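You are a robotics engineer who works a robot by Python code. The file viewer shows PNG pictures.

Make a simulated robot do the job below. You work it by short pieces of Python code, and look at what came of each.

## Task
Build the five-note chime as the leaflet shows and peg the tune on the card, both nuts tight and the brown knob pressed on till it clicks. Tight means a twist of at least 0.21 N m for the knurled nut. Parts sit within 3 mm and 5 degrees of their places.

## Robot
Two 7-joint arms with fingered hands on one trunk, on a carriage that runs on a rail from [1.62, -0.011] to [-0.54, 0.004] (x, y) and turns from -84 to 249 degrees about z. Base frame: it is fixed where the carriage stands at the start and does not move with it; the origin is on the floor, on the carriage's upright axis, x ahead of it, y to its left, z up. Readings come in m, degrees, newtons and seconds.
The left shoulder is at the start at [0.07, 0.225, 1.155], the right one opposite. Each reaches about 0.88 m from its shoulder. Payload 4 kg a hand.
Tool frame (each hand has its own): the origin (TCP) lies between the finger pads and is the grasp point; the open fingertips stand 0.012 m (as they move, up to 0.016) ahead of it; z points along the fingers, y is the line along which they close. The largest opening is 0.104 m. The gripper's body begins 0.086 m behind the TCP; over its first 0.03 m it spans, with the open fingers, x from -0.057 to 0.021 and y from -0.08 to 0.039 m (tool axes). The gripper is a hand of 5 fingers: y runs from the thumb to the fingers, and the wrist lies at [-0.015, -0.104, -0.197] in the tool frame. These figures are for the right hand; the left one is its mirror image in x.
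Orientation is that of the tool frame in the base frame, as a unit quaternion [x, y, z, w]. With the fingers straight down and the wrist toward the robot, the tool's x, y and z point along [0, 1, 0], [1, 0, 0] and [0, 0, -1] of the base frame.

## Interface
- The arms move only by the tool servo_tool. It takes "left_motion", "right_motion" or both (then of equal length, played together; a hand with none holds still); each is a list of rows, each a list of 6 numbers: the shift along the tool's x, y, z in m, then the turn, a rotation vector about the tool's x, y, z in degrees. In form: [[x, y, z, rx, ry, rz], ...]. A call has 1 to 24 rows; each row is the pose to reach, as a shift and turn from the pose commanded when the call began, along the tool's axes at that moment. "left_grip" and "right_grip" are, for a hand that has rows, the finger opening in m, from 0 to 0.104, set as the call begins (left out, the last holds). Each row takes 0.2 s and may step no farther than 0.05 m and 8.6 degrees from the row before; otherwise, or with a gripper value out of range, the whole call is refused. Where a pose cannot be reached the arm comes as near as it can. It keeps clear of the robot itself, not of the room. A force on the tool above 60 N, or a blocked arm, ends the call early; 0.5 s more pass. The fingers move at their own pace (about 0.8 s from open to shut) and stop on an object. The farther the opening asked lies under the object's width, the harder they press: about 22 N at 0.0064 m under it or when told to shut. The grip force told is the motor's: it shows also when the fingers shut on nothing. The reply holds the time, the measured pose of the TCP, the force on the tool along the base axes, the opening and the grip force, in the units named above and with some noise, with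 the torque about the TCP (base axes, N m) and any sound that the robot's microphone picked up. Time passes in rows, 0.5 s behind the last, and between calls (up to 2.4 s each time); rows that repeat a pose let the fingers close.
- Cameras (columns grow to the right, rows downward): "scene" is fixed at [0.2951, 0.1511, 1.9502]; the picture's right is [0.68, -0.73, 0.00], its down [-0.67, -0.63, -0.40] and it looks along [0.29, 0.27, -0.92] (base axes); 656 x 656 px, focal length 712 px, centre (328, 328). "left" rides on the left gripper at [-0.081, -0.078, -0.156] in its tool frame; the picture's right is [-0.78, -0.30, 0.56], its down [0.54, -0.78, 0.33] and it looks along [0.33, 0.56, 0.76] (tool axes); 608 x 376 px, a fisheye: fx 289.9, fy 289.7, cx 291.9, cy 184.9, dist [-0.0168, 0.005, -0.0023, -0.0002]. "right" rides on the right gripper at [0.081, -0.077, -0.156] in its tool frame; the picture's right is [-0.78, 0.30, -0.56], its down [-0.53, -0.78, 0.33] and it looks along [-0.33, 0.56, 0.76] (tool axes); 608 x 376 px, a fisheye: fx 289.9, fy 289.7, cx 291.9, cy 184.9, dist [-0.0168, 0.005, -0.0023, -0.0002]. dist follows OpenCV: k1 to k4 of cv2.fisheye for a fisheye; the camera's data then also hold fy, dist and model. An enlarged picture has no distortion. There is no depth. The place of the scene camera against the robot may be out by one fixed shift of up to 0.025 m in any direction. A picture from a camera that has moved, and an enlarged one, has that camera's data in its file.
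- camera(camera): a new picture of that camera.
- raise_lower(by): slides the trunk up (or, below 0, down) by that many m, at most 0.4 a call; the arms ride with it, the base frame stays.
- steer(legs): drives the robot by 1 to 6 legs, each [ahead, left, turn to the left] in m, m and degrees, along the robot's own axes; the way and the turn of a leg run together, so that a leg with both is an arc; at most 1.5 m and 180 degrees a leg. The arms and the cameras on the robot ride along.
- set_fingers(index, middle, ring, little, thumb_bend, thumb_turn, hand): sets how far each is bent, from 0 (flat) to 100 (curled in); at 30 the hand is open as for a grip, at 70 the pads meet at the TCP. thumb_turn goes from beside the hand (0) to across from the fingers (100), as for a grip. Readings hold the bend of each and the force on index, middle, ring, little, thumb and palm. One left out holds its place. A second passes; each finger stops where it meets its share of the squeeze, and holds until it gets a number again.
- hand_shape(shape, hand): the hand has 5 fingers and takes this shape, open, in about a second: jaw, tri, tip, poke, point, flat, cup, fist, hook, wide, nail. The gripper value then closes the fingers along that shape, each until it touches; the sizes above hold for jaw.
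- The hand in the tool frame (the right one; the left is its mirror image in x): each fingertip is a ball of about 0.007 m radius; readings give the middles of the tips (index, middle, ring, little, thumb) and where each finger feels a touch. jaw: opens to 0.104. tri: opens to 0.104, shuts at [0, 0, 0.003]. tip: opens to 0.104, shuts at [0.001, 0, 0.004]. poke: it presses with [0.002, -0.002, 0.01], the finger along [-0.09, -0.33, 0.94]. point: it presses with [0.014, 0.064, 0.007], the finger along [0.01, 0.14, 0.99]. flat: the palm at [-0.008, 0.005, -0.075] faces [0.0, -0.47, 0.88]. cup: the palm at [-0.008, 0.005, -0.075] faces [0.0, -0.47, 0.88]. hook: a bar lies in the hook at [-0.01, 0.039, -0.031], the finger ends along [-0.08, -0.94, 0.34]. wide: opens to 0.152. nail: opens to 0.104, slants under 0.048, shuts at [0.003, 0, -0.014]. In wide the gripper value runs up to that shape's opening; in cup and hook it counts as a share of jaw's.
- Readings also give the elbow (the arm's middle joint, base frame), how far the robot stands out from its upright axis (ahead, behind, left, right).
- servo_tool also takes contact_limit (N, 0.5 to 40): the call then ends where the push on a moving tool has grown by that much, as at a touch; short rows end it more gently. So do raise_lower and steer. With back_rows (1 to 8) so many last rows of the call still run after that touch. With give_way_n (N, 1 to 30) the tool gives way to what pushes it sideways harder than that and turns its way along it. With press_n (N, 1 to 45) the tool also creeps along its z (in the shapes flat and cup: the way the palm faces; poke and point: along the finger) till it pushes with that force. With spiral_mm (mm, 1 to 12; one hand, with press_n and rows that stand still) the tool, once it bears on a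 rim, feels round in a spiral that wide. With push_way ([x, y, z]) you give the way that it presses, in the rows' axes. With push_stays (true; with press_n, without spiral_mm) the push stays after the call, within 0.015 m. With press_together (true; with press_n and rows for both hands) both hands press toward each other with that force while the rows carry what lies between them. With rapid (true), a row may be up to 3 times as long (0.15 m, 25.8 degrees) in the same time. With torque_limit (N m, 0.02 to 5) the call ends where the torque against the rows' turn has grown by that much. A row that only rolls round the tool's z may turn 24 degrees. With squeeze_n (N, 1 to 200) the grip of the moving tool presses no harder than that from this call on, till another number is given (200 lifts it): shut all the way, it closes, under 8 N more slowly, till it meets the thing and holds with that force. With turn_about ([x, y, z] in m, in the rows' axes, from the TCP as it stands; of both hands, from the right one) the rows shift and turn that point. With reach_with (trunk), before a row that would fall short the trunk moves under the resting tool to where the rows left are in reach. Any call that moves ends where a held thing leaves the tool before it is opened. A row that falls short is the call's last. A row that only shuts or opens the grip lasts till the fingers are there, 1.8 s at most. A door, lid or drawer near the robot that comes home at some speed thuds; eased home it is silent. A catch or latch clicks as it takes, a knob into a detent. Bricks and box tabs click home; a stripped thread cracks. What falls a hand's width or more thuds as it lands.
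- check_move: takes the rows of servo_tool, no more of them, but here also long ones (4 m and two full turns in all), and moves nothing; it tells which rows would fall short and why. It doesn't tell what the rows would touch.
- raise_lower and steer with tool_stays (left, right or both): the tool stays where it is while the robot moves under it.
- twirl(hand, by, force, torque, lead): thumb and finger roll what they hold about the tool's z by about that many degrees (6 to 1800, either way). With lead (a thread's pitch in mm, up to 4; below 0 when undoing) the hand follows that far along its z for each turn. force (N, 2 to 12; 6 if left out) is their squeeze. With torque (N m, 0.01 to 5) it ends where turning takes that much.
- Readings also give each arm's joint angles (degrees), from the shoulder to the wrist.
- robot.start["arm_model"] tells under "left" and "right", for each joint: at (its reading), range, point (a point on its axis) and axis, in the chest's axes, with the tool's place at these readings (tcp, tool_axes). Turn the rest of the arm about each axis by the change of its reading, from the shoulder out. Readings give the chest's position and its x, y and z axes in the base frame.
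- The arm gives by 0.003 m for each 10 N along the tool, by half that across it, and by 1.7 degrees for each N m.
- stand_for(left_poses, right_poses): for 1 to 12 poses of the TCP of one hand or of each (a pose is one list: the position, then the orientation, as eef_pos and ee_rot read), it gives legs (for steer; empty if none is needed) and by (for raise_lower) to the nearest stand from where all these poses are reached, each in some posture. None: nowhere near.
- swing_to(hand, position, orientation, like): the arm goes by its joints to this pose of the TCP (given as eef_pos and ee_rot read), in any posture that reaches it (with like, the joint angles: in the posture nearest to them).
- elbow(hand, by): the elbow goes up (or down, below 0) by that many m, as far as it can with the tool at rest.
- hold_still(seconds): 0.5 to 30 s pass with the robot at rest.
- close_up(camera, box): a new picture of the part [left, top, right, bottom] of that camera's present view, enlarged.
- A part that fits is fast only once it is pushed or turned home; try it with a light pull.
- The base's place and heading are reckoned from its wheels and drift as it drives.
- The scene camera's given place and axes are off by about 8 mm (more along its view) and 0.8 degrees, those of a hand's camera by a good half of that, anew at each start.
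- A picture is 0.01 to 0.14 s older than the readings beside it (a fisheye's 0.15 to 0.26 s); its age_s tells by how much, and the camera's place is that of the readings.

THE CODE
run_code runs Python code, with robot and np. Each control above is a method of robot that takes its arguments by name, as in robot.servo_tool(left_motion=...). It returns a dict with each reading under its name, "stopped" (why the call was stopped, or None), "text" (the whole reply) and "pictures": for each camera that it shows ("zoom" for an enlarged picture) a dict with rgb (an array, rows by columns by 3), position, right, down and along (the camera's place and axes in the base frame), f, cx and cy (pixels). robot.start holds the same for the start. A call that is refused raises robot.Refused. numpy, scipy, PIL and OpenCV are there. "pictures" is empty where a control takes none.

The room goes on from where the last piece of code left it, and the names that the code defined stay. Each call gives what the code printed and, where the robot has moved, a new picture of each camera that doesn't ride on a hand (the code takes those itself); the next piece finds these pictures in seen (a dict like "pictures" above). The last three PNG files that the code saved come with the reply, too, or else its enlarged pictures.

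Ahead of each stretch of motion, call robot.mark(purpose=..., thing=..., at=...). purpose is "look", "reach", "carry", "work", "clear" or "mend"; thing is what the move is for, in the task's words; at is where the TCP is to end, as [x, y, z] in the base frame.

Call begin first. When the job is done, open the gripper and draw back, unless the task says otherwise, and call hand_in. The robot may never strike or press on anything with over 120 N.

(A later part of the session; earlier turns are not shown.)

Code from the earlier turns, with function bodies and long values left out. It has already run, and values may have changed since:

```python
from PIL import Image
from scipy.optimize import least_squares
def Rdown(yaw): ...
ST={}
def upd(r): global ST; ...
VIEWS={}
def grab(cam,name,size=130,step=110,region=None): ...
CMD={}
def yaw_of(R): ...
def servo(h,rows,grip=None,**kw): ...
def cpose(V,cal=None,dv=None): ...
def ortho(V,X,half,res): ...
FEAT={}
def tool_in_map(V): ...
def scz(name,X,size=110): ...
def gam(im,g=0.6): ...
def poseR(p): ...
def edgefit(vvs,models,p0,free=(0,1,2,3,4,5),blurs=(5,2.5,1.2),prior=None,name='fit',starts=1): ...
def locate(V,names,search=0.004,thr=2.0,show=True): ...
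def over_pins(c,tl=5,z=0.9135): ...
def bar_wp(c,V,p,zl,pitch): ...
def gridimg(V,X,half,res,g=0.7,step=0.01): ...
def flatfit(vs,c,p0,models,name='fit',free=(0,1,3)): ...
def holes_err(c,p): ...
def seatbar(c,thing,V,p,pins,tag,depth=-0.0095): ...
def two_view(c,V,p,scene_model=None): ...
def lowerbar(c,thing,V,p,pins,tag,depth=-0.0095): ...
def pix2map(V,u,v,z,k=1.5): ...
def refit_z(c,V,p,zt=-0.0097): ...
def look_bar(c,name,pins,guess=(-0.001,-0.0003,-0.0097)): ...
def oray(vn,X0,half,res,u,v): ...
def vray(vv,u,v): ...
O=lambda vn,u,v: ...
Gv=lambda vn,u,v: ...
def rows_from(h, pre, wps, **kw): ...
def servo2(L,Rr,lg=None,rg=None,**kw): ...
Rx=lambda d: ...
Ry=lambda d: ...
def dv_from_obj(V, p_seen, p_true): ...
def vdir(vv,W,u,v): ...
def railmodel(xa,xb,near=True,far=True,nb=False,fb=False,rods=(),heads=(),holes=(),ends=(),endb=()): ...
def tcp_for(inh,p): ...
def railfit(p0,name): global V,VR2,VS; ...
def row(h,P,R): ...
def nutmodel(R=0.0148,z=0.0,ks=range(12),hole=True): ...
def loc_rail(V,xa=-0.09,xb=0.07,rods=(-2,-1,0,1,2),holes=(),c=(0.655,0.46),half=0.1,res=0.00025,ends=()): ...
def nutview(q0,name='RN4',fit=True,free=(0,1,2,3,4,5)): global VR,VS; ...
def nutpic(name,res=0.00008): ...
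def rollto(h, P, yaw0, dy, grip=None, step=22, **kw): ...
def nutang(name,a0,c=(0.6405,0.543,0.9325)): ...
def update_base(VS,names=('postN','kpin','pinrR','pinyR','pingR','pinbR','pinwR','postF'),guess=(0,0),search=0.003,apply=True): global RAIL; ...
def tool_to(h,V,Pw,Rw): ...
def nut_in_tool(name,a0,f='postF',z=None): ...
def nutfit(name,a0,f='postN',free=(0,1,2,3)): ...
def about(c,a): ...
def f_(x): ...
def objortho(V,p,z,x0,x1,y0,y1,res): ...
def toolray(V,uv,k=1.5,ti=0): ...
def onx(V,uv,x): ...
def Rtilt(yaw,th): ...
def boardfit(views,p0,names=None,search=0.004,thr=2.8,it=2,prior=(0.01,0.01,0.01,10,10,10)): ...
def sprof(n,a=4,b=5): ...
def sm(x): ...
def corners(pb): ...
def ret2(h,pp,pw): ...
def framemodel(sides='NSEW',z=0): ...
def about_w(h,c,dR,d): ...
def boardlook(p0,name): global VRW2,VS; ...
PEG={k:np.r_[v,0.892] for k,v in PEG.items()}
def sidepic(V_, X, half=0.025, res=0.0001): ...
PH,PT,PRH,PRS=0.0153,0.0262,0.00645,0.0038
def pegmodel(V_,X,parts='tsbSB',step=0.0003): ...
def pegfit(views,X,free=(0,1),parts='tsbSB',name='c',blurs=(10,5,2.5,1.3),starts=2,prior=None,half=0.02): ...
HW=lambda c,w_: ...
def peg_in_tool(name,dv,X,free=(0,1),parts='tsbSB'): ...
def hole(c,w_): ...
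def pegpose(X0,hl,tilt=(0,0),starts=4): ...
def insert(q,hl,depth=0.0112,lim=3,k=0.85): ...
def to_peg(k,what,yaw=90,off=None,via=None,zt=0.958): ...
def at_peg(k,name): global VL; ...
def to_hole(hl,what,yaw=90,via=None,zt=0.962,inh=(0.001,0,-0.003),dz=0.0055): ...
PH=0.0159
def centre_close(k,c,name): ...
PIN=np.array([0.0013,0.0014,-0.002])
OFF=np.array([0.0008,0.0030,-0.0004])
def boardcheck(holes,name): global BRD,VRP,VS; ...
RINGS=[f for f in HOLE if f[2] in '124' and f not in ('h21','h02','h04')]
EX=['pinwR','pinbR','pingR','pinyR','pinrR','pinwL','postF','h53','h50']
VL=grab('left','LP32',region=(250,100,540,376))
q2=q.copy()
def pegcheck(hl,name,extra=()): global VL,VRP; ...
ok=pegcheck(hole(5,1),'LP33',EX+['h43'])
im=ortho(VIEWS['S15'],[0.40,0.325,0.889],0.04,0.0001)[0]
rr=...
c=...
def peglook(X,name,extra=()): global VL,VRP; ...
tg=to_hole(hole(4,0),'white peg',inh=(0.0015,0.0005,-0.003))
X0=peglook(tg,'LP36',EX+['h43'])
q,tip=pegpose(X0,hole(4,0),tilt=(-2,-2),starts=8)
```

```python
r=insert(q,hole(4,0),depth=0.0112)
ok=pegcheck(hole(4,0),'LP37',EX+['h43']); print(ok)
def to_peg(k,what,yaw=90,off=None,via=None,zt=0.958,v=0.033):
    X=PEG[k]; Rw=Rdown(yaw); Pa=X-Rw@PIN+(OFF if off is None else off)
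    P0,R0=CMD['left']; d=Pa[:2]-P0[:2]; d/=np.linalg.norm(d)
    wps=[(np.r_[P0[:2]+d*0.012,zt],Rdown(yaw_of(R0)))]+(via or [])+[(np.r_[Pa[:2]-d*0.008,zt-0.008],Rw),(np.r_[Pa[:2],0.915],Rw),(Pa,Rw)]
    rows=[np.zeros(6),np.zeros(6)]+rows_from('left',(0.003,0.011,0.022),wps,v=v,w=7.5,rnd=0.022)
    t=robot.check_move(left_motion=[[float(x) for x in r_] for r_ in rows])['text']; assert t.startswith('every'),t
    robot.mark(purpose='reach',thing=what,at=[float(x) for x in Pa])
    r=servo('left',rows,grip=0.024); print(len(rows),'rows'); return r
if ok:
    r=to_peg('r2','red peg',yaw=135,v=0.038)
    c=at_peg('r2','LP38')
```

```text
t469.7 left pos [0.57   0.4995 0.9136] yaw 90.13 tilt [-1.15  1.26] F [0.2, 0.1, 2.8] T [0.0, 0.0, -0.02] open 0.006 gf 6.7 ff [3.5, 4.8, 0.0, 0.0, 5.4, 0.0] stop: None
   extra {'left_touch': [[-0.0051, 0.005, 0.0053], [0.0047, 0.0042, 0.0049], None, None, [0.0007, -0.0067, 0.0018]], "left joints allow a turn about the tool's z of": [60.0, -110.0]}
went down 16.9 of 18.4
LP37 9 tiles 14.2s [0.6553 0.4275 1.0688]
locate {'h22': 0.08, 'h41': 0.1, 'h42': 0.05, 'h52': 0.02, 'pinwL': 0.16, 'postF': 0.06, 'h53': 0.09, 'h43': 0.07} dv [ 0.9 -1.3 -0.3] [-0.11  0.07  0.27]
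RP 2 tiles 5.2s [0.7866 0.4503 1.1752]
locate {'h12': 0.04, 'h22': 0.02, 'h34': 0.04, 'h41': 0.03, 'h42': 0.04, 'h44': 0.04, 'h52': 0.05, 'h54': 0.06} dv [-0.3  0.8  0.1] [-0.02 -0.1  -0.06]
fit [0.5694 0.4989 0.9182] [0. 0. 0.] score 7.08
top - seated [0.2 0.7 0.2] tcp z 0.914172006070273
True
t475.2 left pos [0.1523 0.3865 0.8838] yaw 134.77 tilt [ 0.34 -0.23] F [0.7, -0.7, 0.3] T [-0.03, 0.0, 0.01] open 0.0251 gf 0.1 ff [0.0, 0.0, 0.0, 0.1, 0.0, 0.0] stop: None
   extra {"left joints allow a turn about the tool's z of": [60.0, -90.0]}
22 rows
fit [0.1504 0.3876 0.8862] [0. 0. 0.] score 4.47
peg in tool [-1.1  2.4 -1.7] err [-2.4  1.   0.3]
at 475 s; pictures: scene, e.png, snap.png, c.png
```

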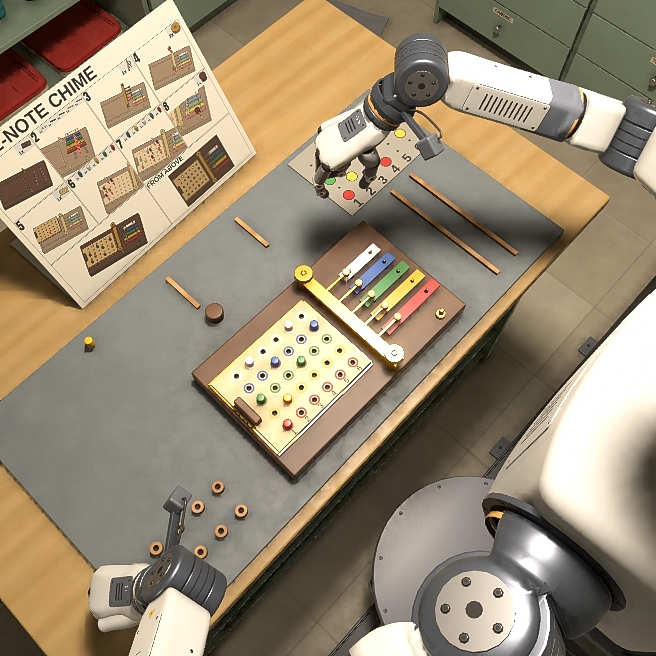

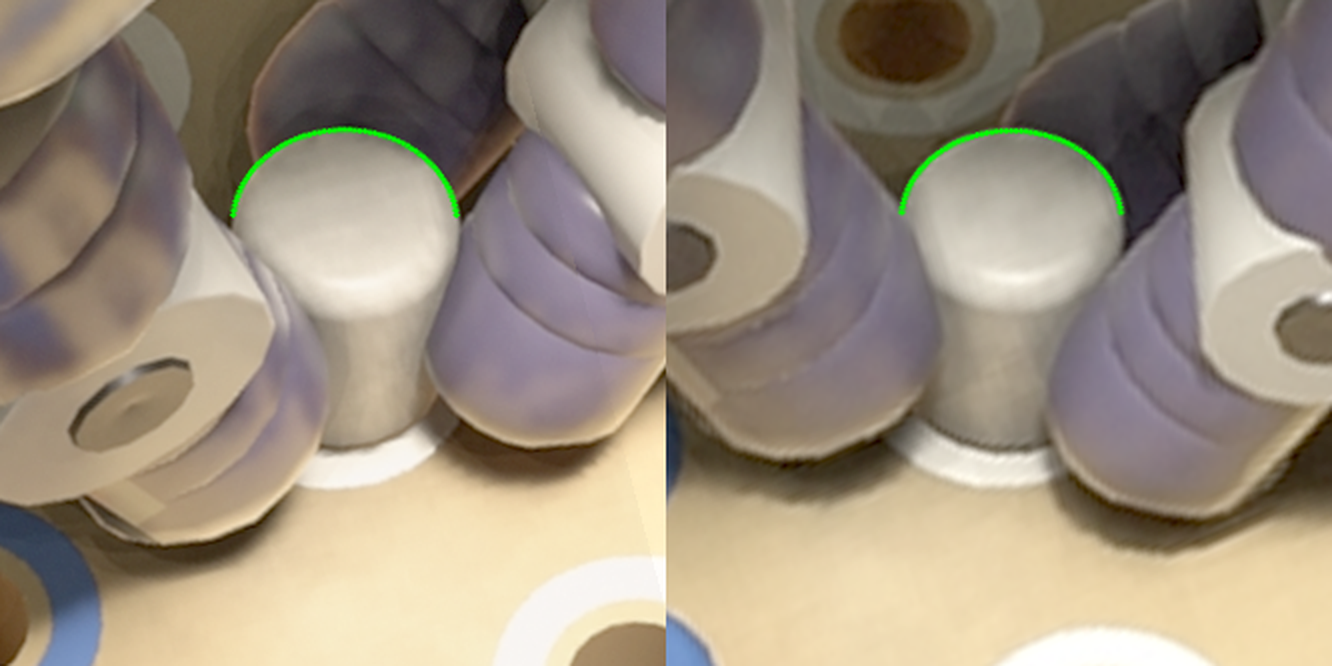

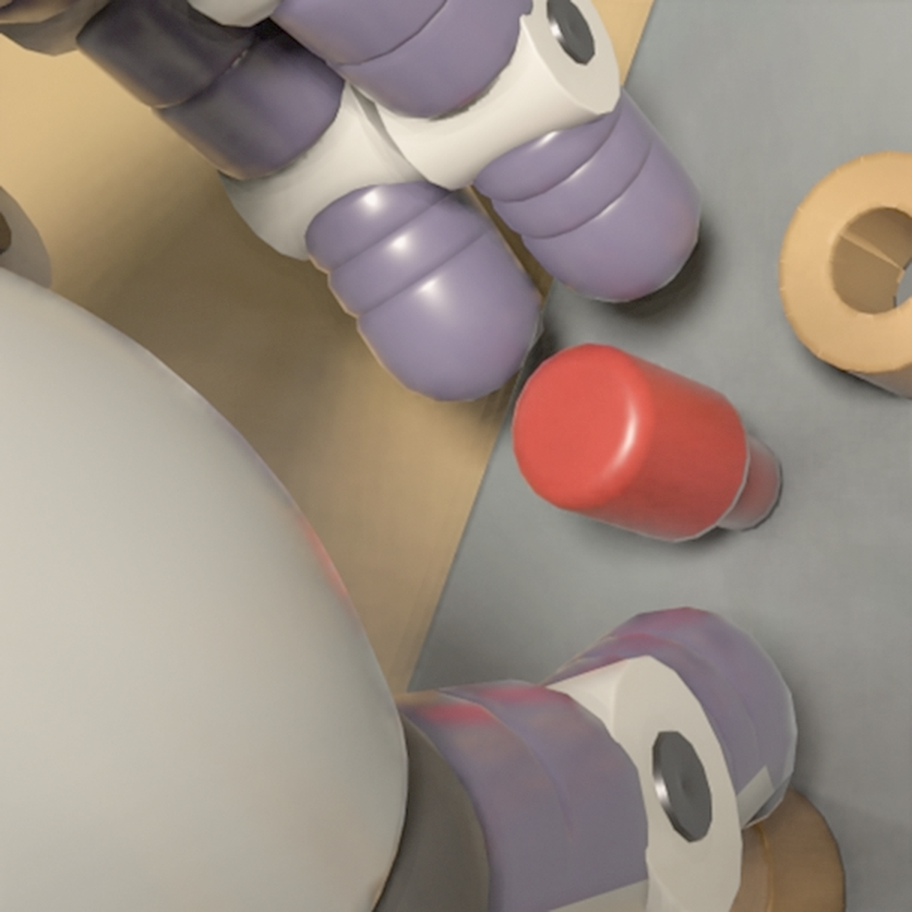

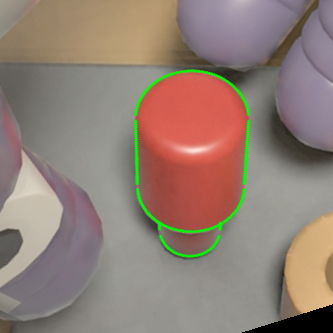

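```python
r=centre_close('r2',c,'LP39')
if r is not None:
    tg=to_hole(hole(3,4),'red peg',inh=(0.0015,0.0,-0.003))
    X0=peglook(tg,'LP40',['postN','h53','h43','h33','pinrL'])
    q,tip=pegpose(X0,hole(3,4),tilt=(-2,-1),starts=8)
```

```text
t475.8 left pos [0.1522 0.3885 0.8836] yaw 134.77 tilt [ 0.24 -0.27] F [0.0, -0.5, 0.1] T [-0.01, -0.01, -0.01] open 0.0251 gf 0.0 ff [0.1, 0.0, 0.0, 0.0, 0.1, 0.1] stop: None
   extra {"left joints allow a turn about the tool's z of": [60.0, -90.0]}
fit [0.1493 0.389  0.8862] [0. 0. 0.] score 4.33
peg in tool [ 0.9  2.7 -1. ] err [-0.4  1.3  1. ]
t477.7 left pos [0.152  0.3885 0.8836] yaw 134.77 tilt [ 0.34 -0.23] F [0.7, -0.9, 0.3] T [0.0, -0.02, 0.04] open 0.0025 gf 8.0 ff [3.9, 5.3, 0.0, 0.1, 7.0, 0.0] stop: None
   extra {'left_mean force': [-0.21, 0.19, 0.13], 'left_touch': [[-0.0041, 0.0042, 0.0049], [0.0061, 0.0065, 0.0039], None, None, [0.0009, -0.0055, 0.0032]], 'right_mean force': [0.16, 0.22, 0.06], "left joints allow a turn about the tool's z of": [60.0, -90.0]}
[[-0.0096, 0.0059, 0.0041], [0.0106, 0.0097, 0.0043], [0.0002, -0.0108, 0.0033]]
t482.6 left pos [0.5425 0.3849 0.9304] yaw 90.11 tilt [0.11 0.  ] F [0.6, -0.6, -0.6] T [-0.04, -0.03, 0.01] open 0.0028 gf 7.9 ff [4.1, 6.8, 0.1, 0.0, 7.7, 0.0] stop: None
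   extra {'left_touch': [[-0.0038, 0.0033, 0.0044], [0.006, 0.0058, 0.0042], None, None, [0.0006, -0.0053, 0.0034]], "left joints allow a turn about the tool's z of": [80.0, -70.0]}
22 rows [[-0.0094, 0.0043, 0.0046], [0.0108, 0.0087, 0.0045], [0.0009, -0.0099, 0.0028]]
LP40 9 tiles 14.3s [0.6231 0.3065 1.0846]
locate {'h31': 0.09, 'h41': 0.05, 'h42': 0.03, 'h44': 0.08, 'h52': 0.04, 'h54': 0.05, 'postN': 0.11} dv [0.9 0.6 0.4] [-0.04 -0.05  0.27]
RP 2 tiles 5.3s [0.7864 0.4506 1.1751]
locate {'h01': 0.05, 'h11': 0.02, 'h12': 0.01, 'h22': 0.02, 'h31': 0.04, 'h41': 0.02, 'h42': 0.05, 'h44': 0.04, 'h52': 0.04, 'h54': 0.05} dv [-0.3  0.6  0.1] [-0.01 -0.11 -0.06]
fit [0.5385 0.3856 0.9336] [ 0.   -2.01 -0.28] score 2.25
fit [0.5385 0.3855 0.9336] [ 0.   -2.09 -0.11] score 2.25
tip - hole [ 0.2 -0.4  5.4] top in tool [ 3.4  1.3 -2.8]
at 483 s; pictures: scene, snap.png, c.png
```

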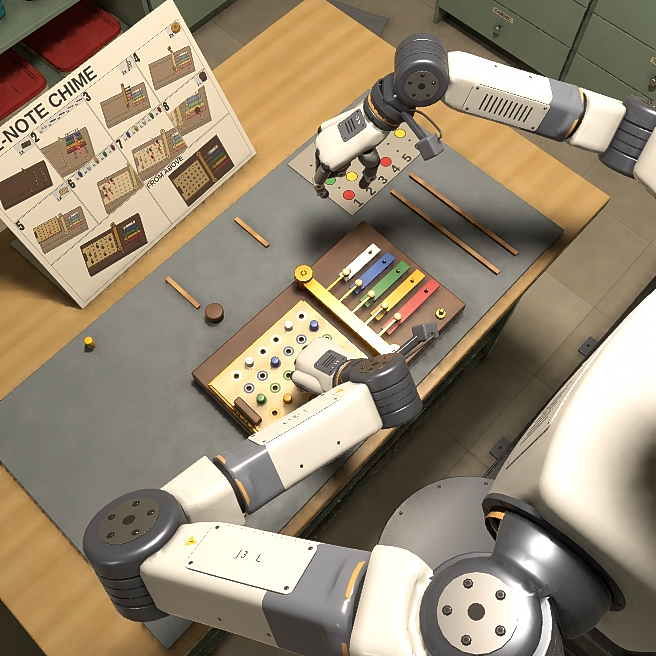

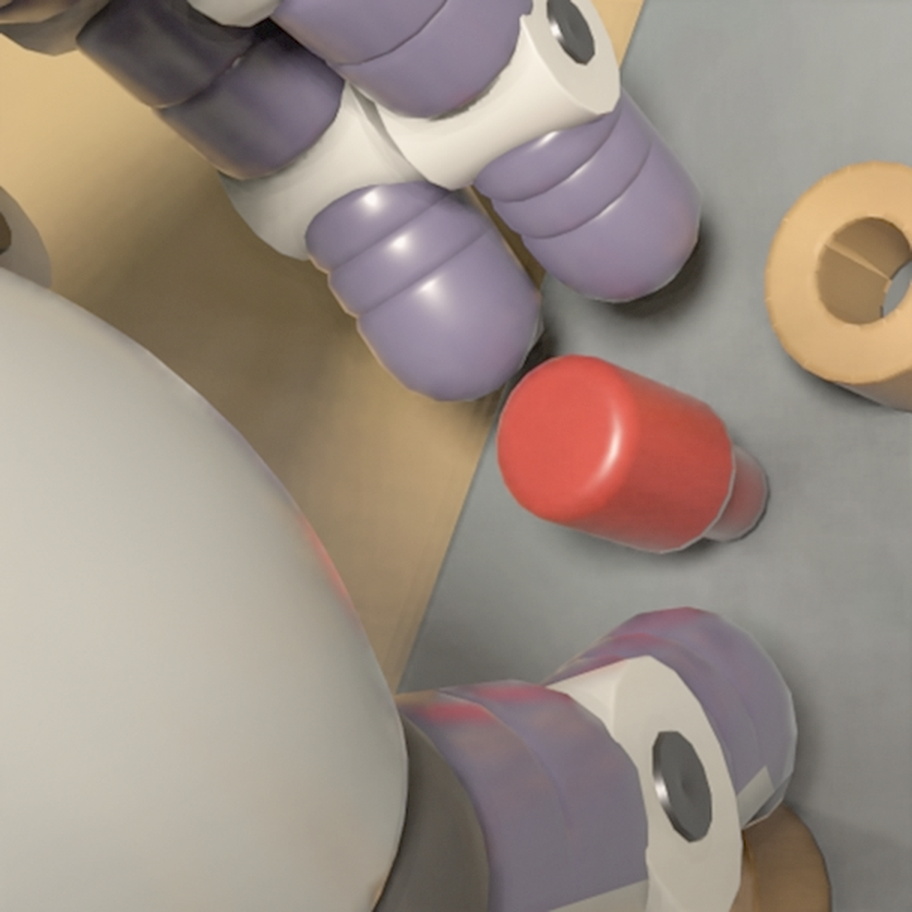

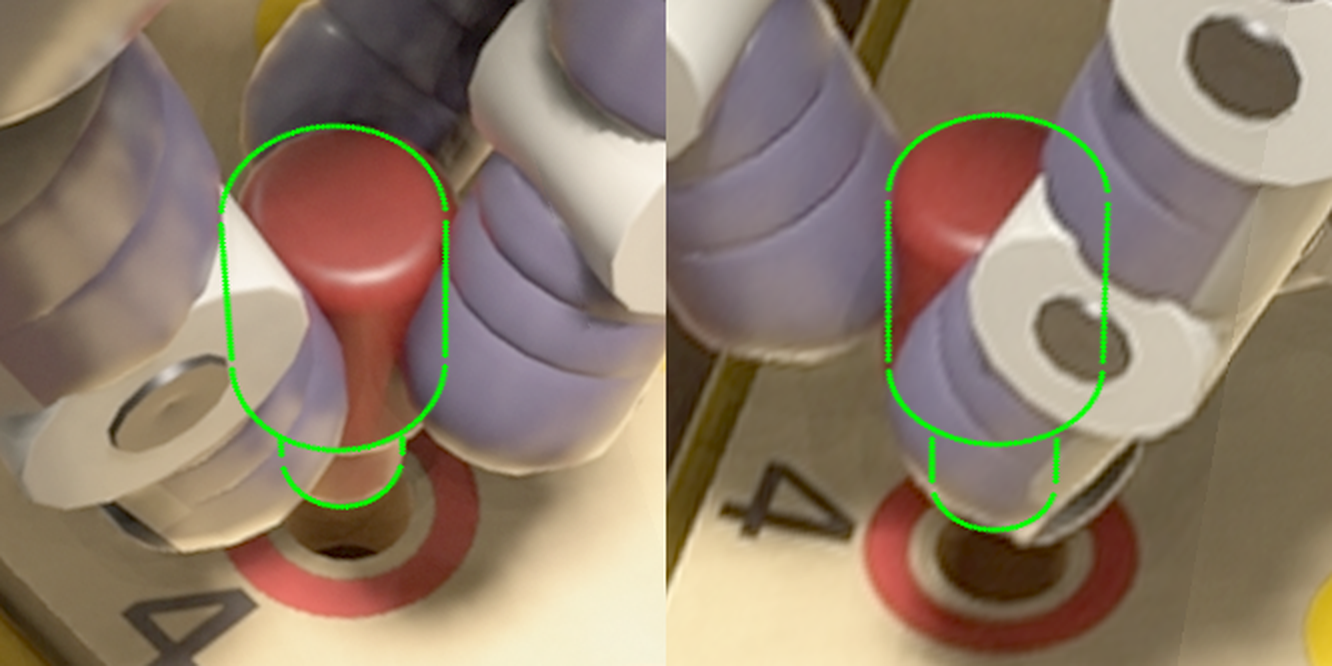

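```python
def refine(q,obs,touch=True):
    # obs: (view, 'top'|'tip', right mm, up mm) offsets of the real outline from the drawn one
    def pts(p): return {'top':p[:3],'tip':p[:3]+poseR(p)@np.array([0,0,-PT])}
    P0=pts(q); Pm,Rm=tool_in_map(VL)
    T=np.array([ST['left_touch'][i] for i in (0,1,4)]); cc=least_squares(lambda c:np.linalg.norm(T[:,:2]-c,axis=1)-0.0060,[0.001,0]).x
    G=Pm+Rm@np.r_[cc,T[:,2].mean()]; print('grip centre',cc)
    def f(x):
        p=np.r_[q[:3]+x[:3]*0.001,0,q[4]+x[3],q[5]+x[4]]; P=pts(p); o=[]
        for v_,k,a,b in obs:
            M=sidepic(v_,P0[k],0.001,0.0005)['M']; d=(P[k]-P0[k])*1000
            o+=[(d@M[:,0]-a)/0.15,(-d@M[:,1]-b)/0.25]
        ax=poseR(p)[:,2]; e=(G-p[:3]); e=e-ax*(e@ax)
        if touch: o+=list(e*1000/0.7)
        return np.r_[o,x[:3]/3,x[3:]/5]
    s=least_squares(f,np.zeros(5)); p=np.r_[q[:3]+s.x[:3]*0.001,0,q[4]+s.x[3],q[5]+s.x[4]]
    print(np.round(s.x,2),np.round(s.fun,1)); return p,pts(p)['tip']
q2,tip2=refine(q,[(VL,'top',0.84,-0.24),(VL,'tip',-0.33,0.2),(VRP,'top',0.25,-0.25)]); print((tip2-hole(3,4))*1000,q2[4:])
```

```text
grip centre [0.0019 0.0009]
[ 0.83  0.39  0.36  2.24 -1.43] [ 0.1  0.7  0.  -0.2 -0.5 -0.5  1.  -0.7  0.   0.3  0.1  0.1  0.4 -0.3]
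[-0.0098 -0.6351  5.7503] [ 0.148  -1.5371]
at 483 s; pictures: none, as the robot has not moved
```

```python
r=insert(q2,hole(3,4),depth=0.0112)
ok=pegcheck(hole(3,4),'LP41',['postN']); print(ok)
if ok:
    RINGS.remove('h34')
    r=to_peg('yF','yellow peg',yaw=90,v=0.036)
    c=at_peg('yF','LP42')
```

```text
t484.8 left pos [0.5417 0.3859 0.9137] yaw 90.12 tilt [ 1.38 -0.23] F [-0.5, 0.6, 2.4] T [0.02, -0.04, -0.01] open 0.0029 gf 8.2 ff [4.0, 7.2, 0.1, 0.0, 7.9, 0.0] stop: None
   extra {'left_touch': [[-0.004, 0.0028, 0.0043], [0.0063, 0.0057, 0.0044], None, None, [0.0008, -0.0048, 0.0024]], "left joints allow a turn about the tool's z of": [90.0, -70.0]}
went down 16.7 of 16.7
LP41 9 tiles 15.4s [0.6236 0.3053 1.0667]
locate {'h31': 0.08, 'h41': 0.06, 'h42': 0.05, 'h44': 0.08, 'h52': 0.03, 'h54': 0.08, 'postN': 0.1} dv [-0.2 -1.1  0. ] [-0.02 -0.02  0.08]
RP 2 tiles 4.5s [0.7865 0.4504 1.1752]
locate {'h01': 0.06, 'h11': 0.02, 'h12': 0.01, 'h22': 0.01, 'h31': 0.03, 'h41': 0.02, 'h42': 0.05, 'h44': 0.05, 'h52': 0.04, 'h54': 0.06} dv [-0.4  0.9 -0. ] [-0.01 -0.12 -0.06]
fit [0.5395 0.3859 0.9174] [0. 0. 0.] score 2.91
top - seated [ 0.2 -0.  -0.5] tcp z 0.9137272773614488
True
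t490.4 left pos [0.341  0.7212 0.8851] yaw 90.11 tilt [ 0.11 -0.11] F [0.6, 0.2, 1.3] T [0.0, 0.0, -0.02] open 0.0248 gf 0.0 ff [0.0, 0.0, 0.0, 0.0, 0.0, 0.0] stop: None
   extra {"left joints allow a turn about the tool's z of": [0.0, -60.0]}
22 rows
fit [0.3393 0.7202 0.8862] [0. 0. 0.] score 5.50
peg in tool [-0.5 -0.   0. ] err [-1.8 -1.4  2. ]
at 490 s; pictures: scene, e.png, snap.png, c.png
```

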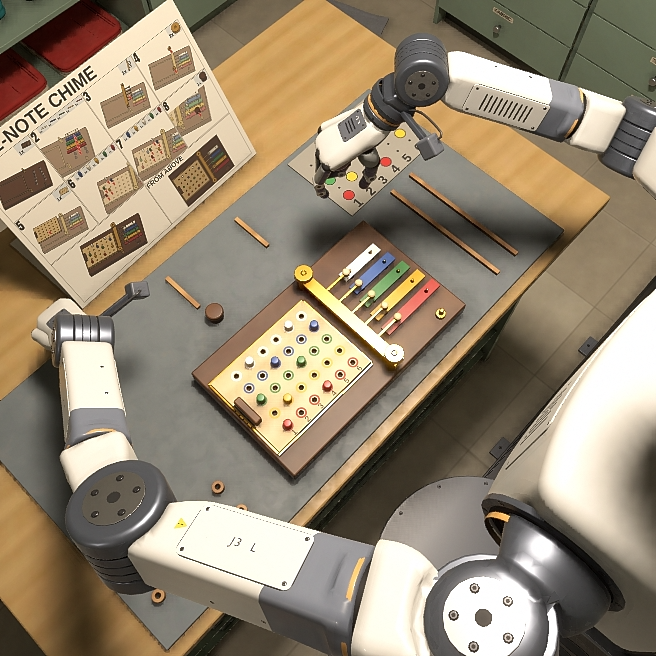

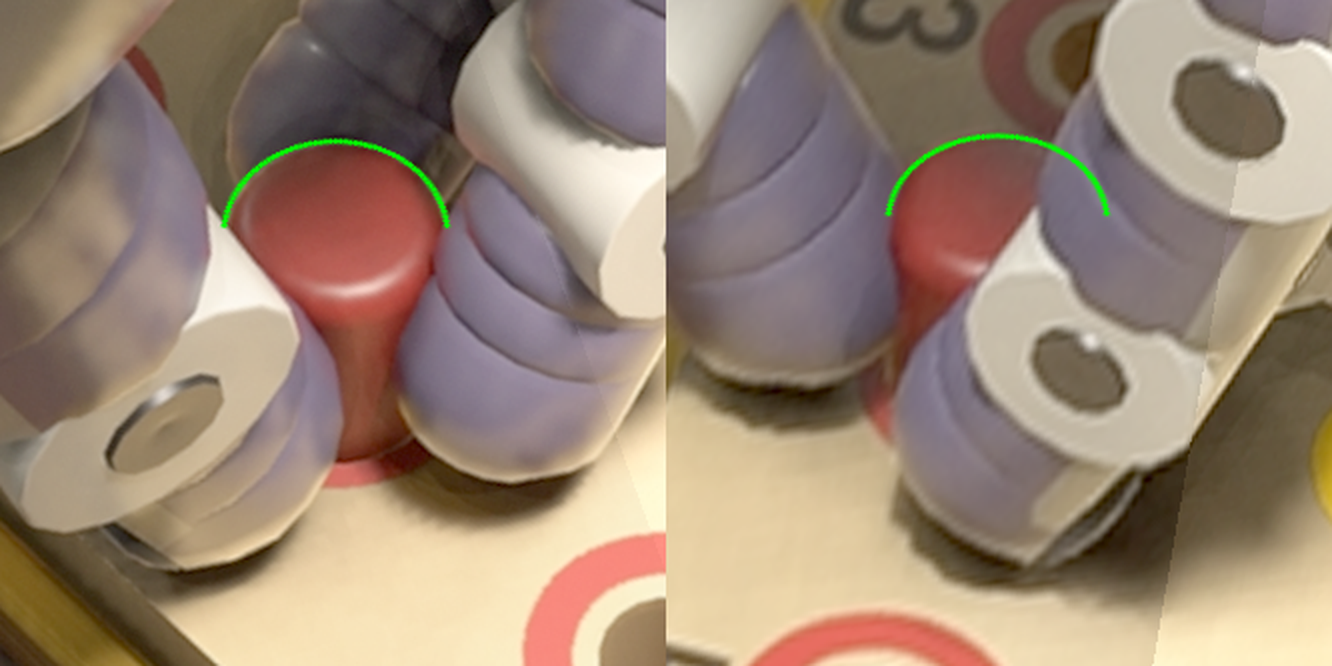

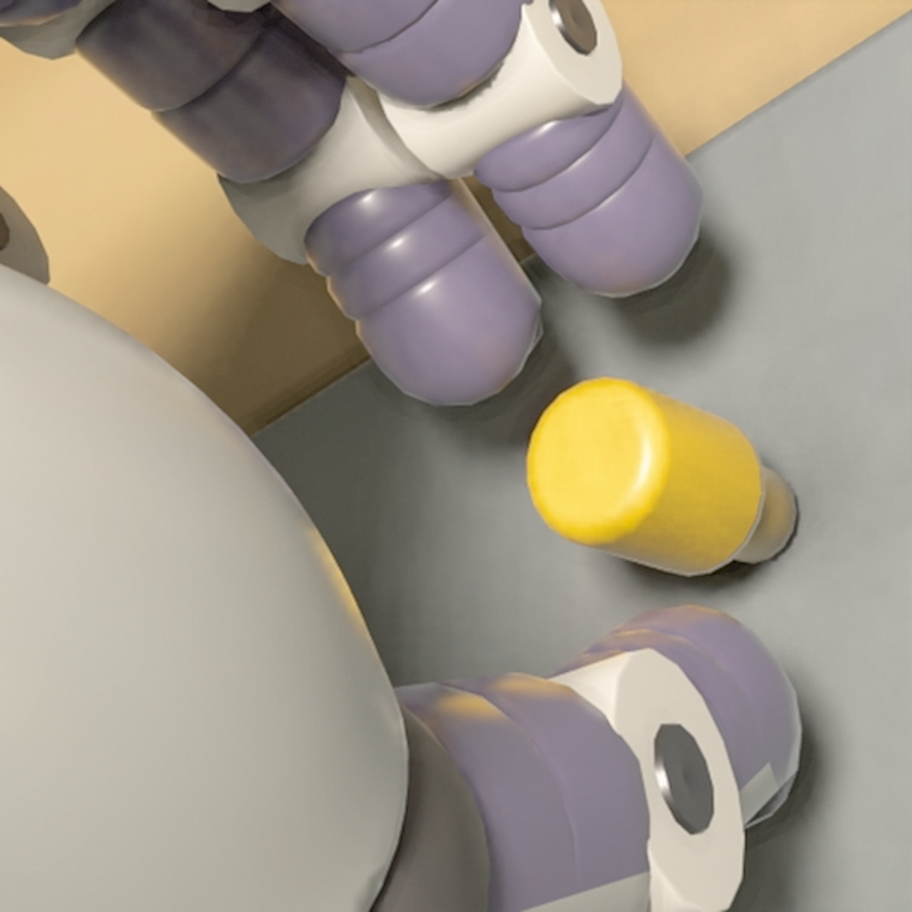

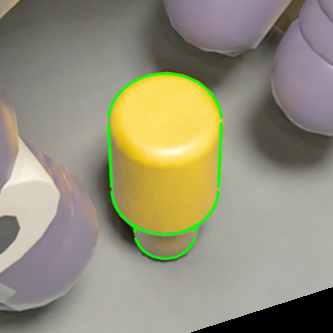

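```python
r=centre_close('yF',c,'LP43')
VK=grab('left','LK1',region=(380,130,608,376)); 
try: locate(VK,RINGS+['postF'],thr=2.8,show=False)
except Exception as e: print(e)
if r is not None:
    tg=to_hole(hole(5,3),'yellow peg',inh=(0.0015,0.0,-0.003))
    X0=peglook(tg,'LP44',['postN','pinwL','pinwR','pinbR','pingR','pinyR','pinrR','h43'])
    q,tip=pegpose(X0,hole(5,3),tilt=(-2,-1),starts=8)
```

```text
t491.2 left pos [0.3417 0.7217 0.8832] yaw 90.11 tilt [ 0.11 -0.11] F [-0.4, 0.6, -0.2] T [0.03, 0.0, 0.01] open 0.0248 gf 0.0 ff [0.1, 0.0, 0.1, 0.0, 0.0, 0.1] stop: None
   extra {"left joints allow a turn about the tool's z of": [0.0, -60.0]}
fit [0.3405 0.7217 0.8862] [0. 0. 0.] score 5.64
peg in tool [ 0.1  1.5 -2.5] err [-1.2  0.1 -0.5]
t493.0 left pos [0.3419 0.7216 0.8832] yaw 90.11 tilt [ 0.   -0.11] F [0.3, -0.1, -0.6] T [0.0, 0.03, 0.04] open 0.0054 gf 8.1 ff [3.9, 3.4, 0.1, 0.1, 6.7, 0.0] stop: None
   extra {'left_mean force': [0.16, 0.04, 0.24], 'left_touch': [[-0.0055, 0.0065, 0.0045], [0.005, 0.0045, 0.0035], None, None, [-0.0017, -0.0042, 0.0026]], 'right_mean force': [0.01, 0.12, 0.12], "left joints allow a turn about the tool's z of": [0.0, -60.0]}
[[-0.009, 0.0095, 0.0044], [0.0092, 0.0069, 0.0036], [-0.0001, -0.0109, 0.0029]]
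LK1 6 tiles 8.8s [0.423  0.6434 1.0376]
operands could not be broadcast together with shapes (0,) (3,) 
t497.7 left pos [0.5996 0.412  0.9302] yaw 90.11 tilt [ 0.11 -0.11] F [0.2, 0.4, 0.1] T [-0.04, 0.0, -0.04] open 0.0054 gf 8.2 ff [5.5, 4.5, 0.0, 0.2, 6.8, 0.0] stop: None
   extra {'left_touch': [[-0.0057, 0.0047, 0.0038], [0.0055, 0.0038, 0.0044], None, None, [0.0003, -0.0049, 0.0038]], "left joints allow a turn about the tool's z of": [90.0, -80.0]}
22 rows [[-0.0094, 0.0086, 0.003], [0.0092, 0.0069, 0.0036], [0.0003, -0.0112, 0.0027]]
LP44 9 tiles 13.0s [0.6802 0.335  1.0855]
locate {'h44': 0.02, 'h54': 0.04, 'postN': 0.04, 'pinbR': 0.06, 'pingR': 0.04, 'pinyR': 0.06, 'pinrR': 0.01} dv [-0.1 -0.1 -0.5] [ 0.   -0.05  0.23]
RP 2 tiles 4.7s [0.7865 0.4505 1.1751]
locate {'h01': 0.06, 'h11': 0.02, 'h31': 0.04, 'h41': 0.04, 'h52': 0.02, 'h54': 0.05} dv [-0.4  0.7 -0. ] [-0.02 -0.11 -0.06]
fit [0.5993 0.4131 0.9345] [ 0.    0.49 -3.68] score 3.98
fit [0.5993 0.4131 0.9346] [ 0.    0.47 -3.7 ] score 3.99
tip - hole [ 3.  -1.8  6.2] top in tool [-0.8  1.1 -4.1]
at 498 s; pictures: scene, snap.png, c.png
```

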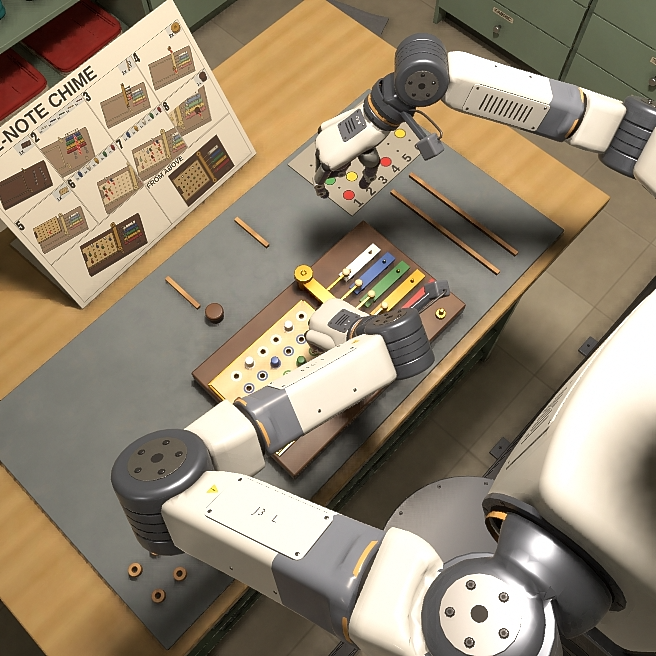

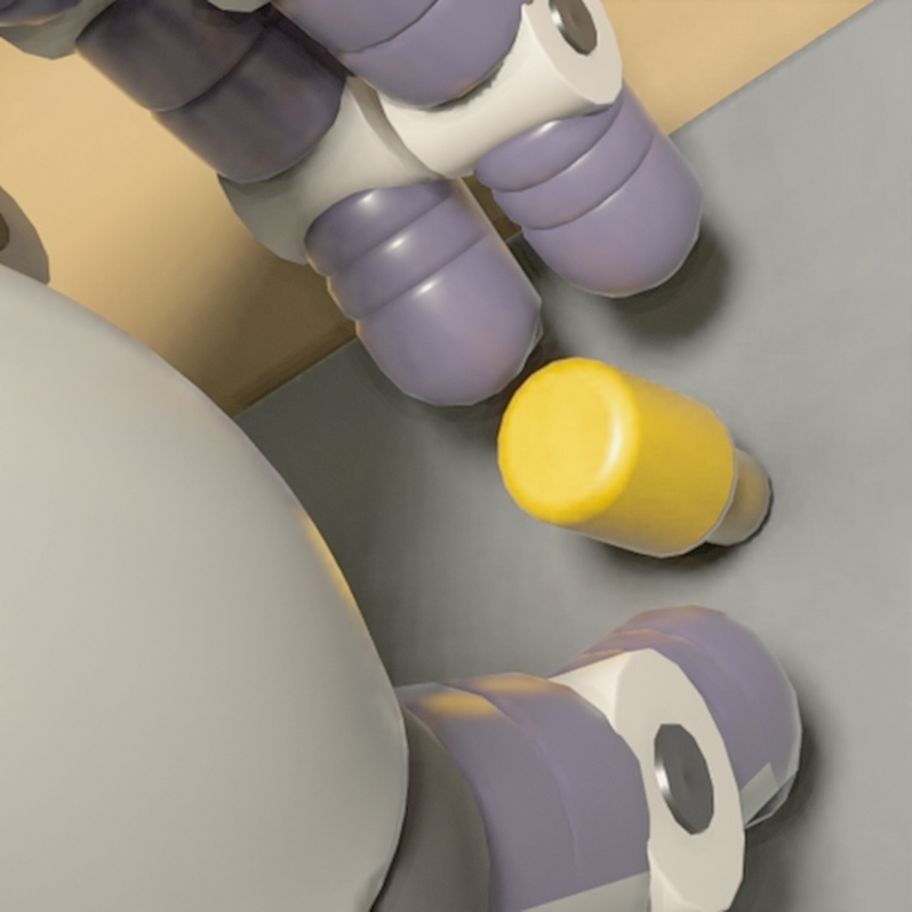

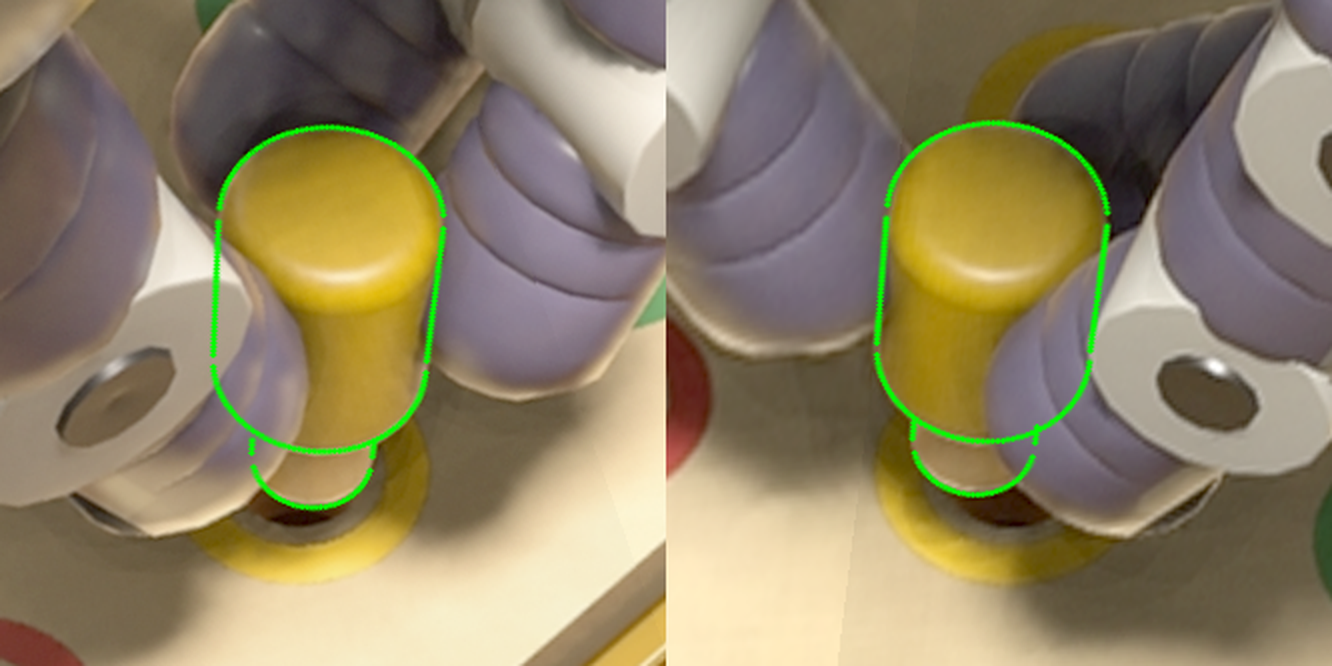

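```python
r=insert(q,hole(5,3),depth=0.0112)
ok=pegcheck(hole(5,3),'LP45',['postN','pinbR','pingR','pinyR','pinrR']); print(ok)
KN=np.array([0.512,0.615,0.873]); out=[]
for vn in ('LK1','RW3','RN3','RW10','S1'):
    vv=sidepic(VIEWS[vn],KN,0.026,0.00017); print(vn,vv['el']); out.append(gam(vv['img']))
out2=[]
for vn in ('RW10','S15','RA2','LP44','L6'):
    vv=sidepic(VIEWS[vn],(FEAT['kpin'] if vn!='L6' else np.array([0.756,0.346,0.909]))-[0,0,0.008],0.026,0.00017); print(vn,vv['el']); out2.append(gam(vv['img']))
Image.fromarray(np.vstack([np.hstack(out),np.hstack(out2)])).save('a.png')
```

```text
t500.0 left pos [0.5941 0.4126 0.9138] yaw 90.13 tilt [ 3.09 -0.45] F [-1.7, 0.4, 1.1] T [-0.02, 0.0, 0.01] open 0.0047 gf 5.6 ff [4.6, 3.6, 0.0, 0.0, 6.4, 0.0] stop: None
   extra {'left_touch': [[-0.0055, 0.0046, 0.004], [0.0049, 0.0039, 0.0044], None, None, [-0.0008, -0.006, 0.004]], "left joints allow a turn about the tool's z of": [100.0, -80.0]}
went down 16.4 of 17.1
LP45 9 tiles 13.3s [0.676  0.328  1.0657]
locate {'h54': 0.01, 'postN': 0.03, 'pingR': 0.07, 'pinyR': 0.03} dv [ 0.5  0.2 -1.1] [ 0.03 -0.03  0.18]
RP 2 tiles 4.3s [0.7864 0.4504 1.1751]
locate {'h01': 0.05, 'h11': 0.02, 'h31': 0.05, 'h41': 0.02} dv [-0.4  0.7 -0.5] [ 0.03 -0.06 -0.03]
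fit [0.5963 0.4138 0.9175] [0. 0. 0.] score 5.38
top - seated [ 0.2  0.5 -0.6] tcp z 0.9136565437087835
True
LK1 61.22127676659822
RW3 32.58848465797123
RN3 45.50619006843288
RW10 44.202753493848604
S1 63.63779699657869
RW10 68.60583858638849
S15 63.64360048090452
RA2 55.88579743607474
LP44 68.11478071351654
L6 52.63984971208326
at 500 s; pictures: scene, c.png, e.png, a.png
```

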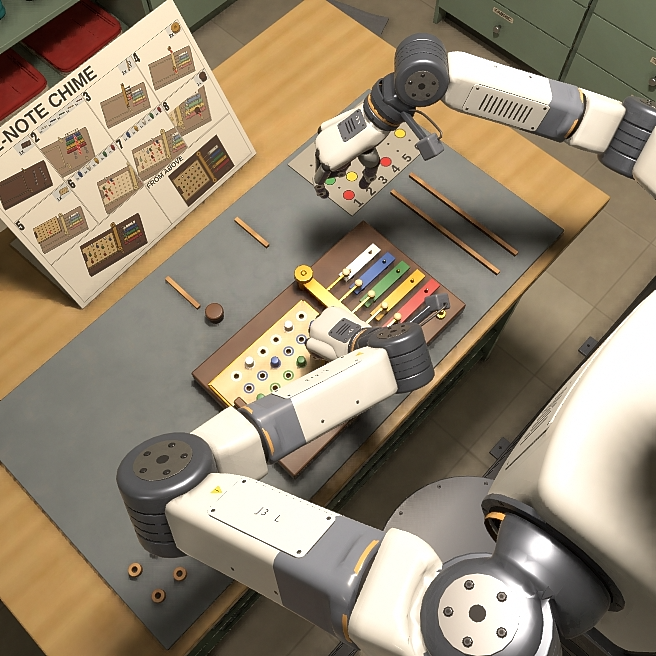

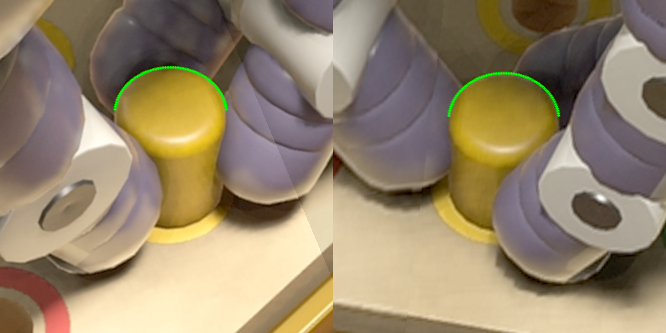

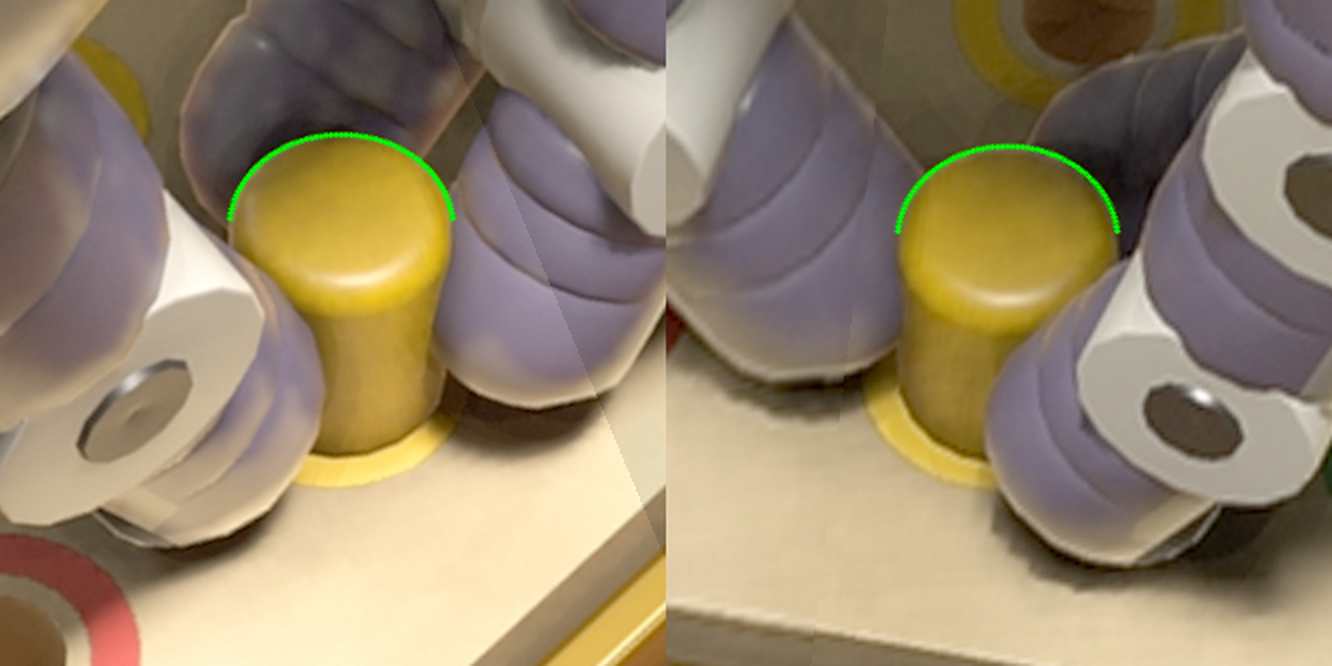

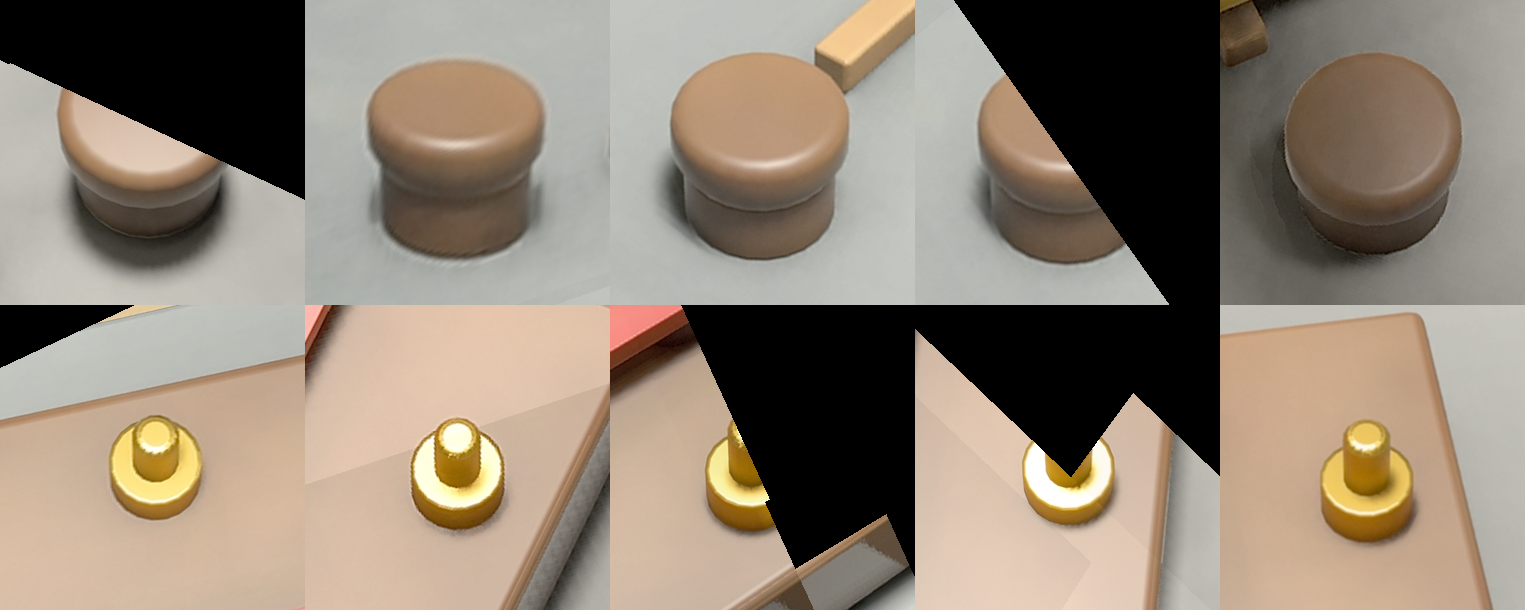

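```python
KH,KR,KS=0.023,0.0151,0.0127
def knobmodel(V_,X,parts='tB',step=0.0004):
    P,_=cpose(V_); v=P-(np.array(X[:3])-[0,0,0.01]); v/=np.linalg.norm(v); ph=np.arctan2(v[1],v[0]); m=[]
    def tor(R,rr,z,a0,a1):
        a=ph+np.radians(np.linspace(a0,a1,max(8,int(np.radians(a1-a0)*(R+rr)/step))))
        b=np.arctan(-(np.cos(a)*v[0]+np.sin(a)*v[1])/v[2])
        p=np.c_[(R+rr*np.cos(b))*np.cos(a),(R+rr*np.cos(b))*np.sin(a),z+rr*np.sin(b)]
        t=np.gradient(p,axis=0); return np.c_[p,t/np.linalg.norm(t,axis=1,keepdims=True)]
    if 't' in parts: m.append(tor(KR-0.003,0.003,-0.003,90,270))
    if 'b' in parts: m.append(tor(KR-0.003,0.003,-0.007,-88,88))
    if 'B' in parts: m.append(tor(KS-0.0005,0.0005,-KH+0.0005,-75,75))
    return np.vstack(m)
def knobfit(views,X,free=(0,1,2),parts='tbB',name='c',blurs=(12,6,3,1.4),starts=3,prior=None):
    X=np.r_[X,0,0,0][:6]
    vvs=[sidepic(v_,X[:3]-[0,0,0.011],0.03,0.00013) for v_ in views]
    pp=[parts]*len(views) if isinstance(parts,str) else parts
    return edgefit(vvs,[knobmodel(v_,X,p_) for v_,p_ in zip(views,pp)],X,free=free,blurs=blurs,name=name,starts=starts,prior=prior)
VSK=scz('SK',np.array([0.512,0.615,0.875]),60); VSK['dv']=VIEWS['S6']['dv']
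KN=knobfit([VSK,VIEWS['RN3'],VIEWS['RW3']],[0.513,0.615,0.883])
robot.mark(purpose='reach',thing='brown knob',at=[float(x) for x in KN[:3]])
r=upd(robot.hand_shape(shape='tri',hand='right'))
```

```text
fit [0.5122 0.6144 0.8838] [0. 0. 0.] score 3.28
at 501 s; pictures: scene, c.png
```

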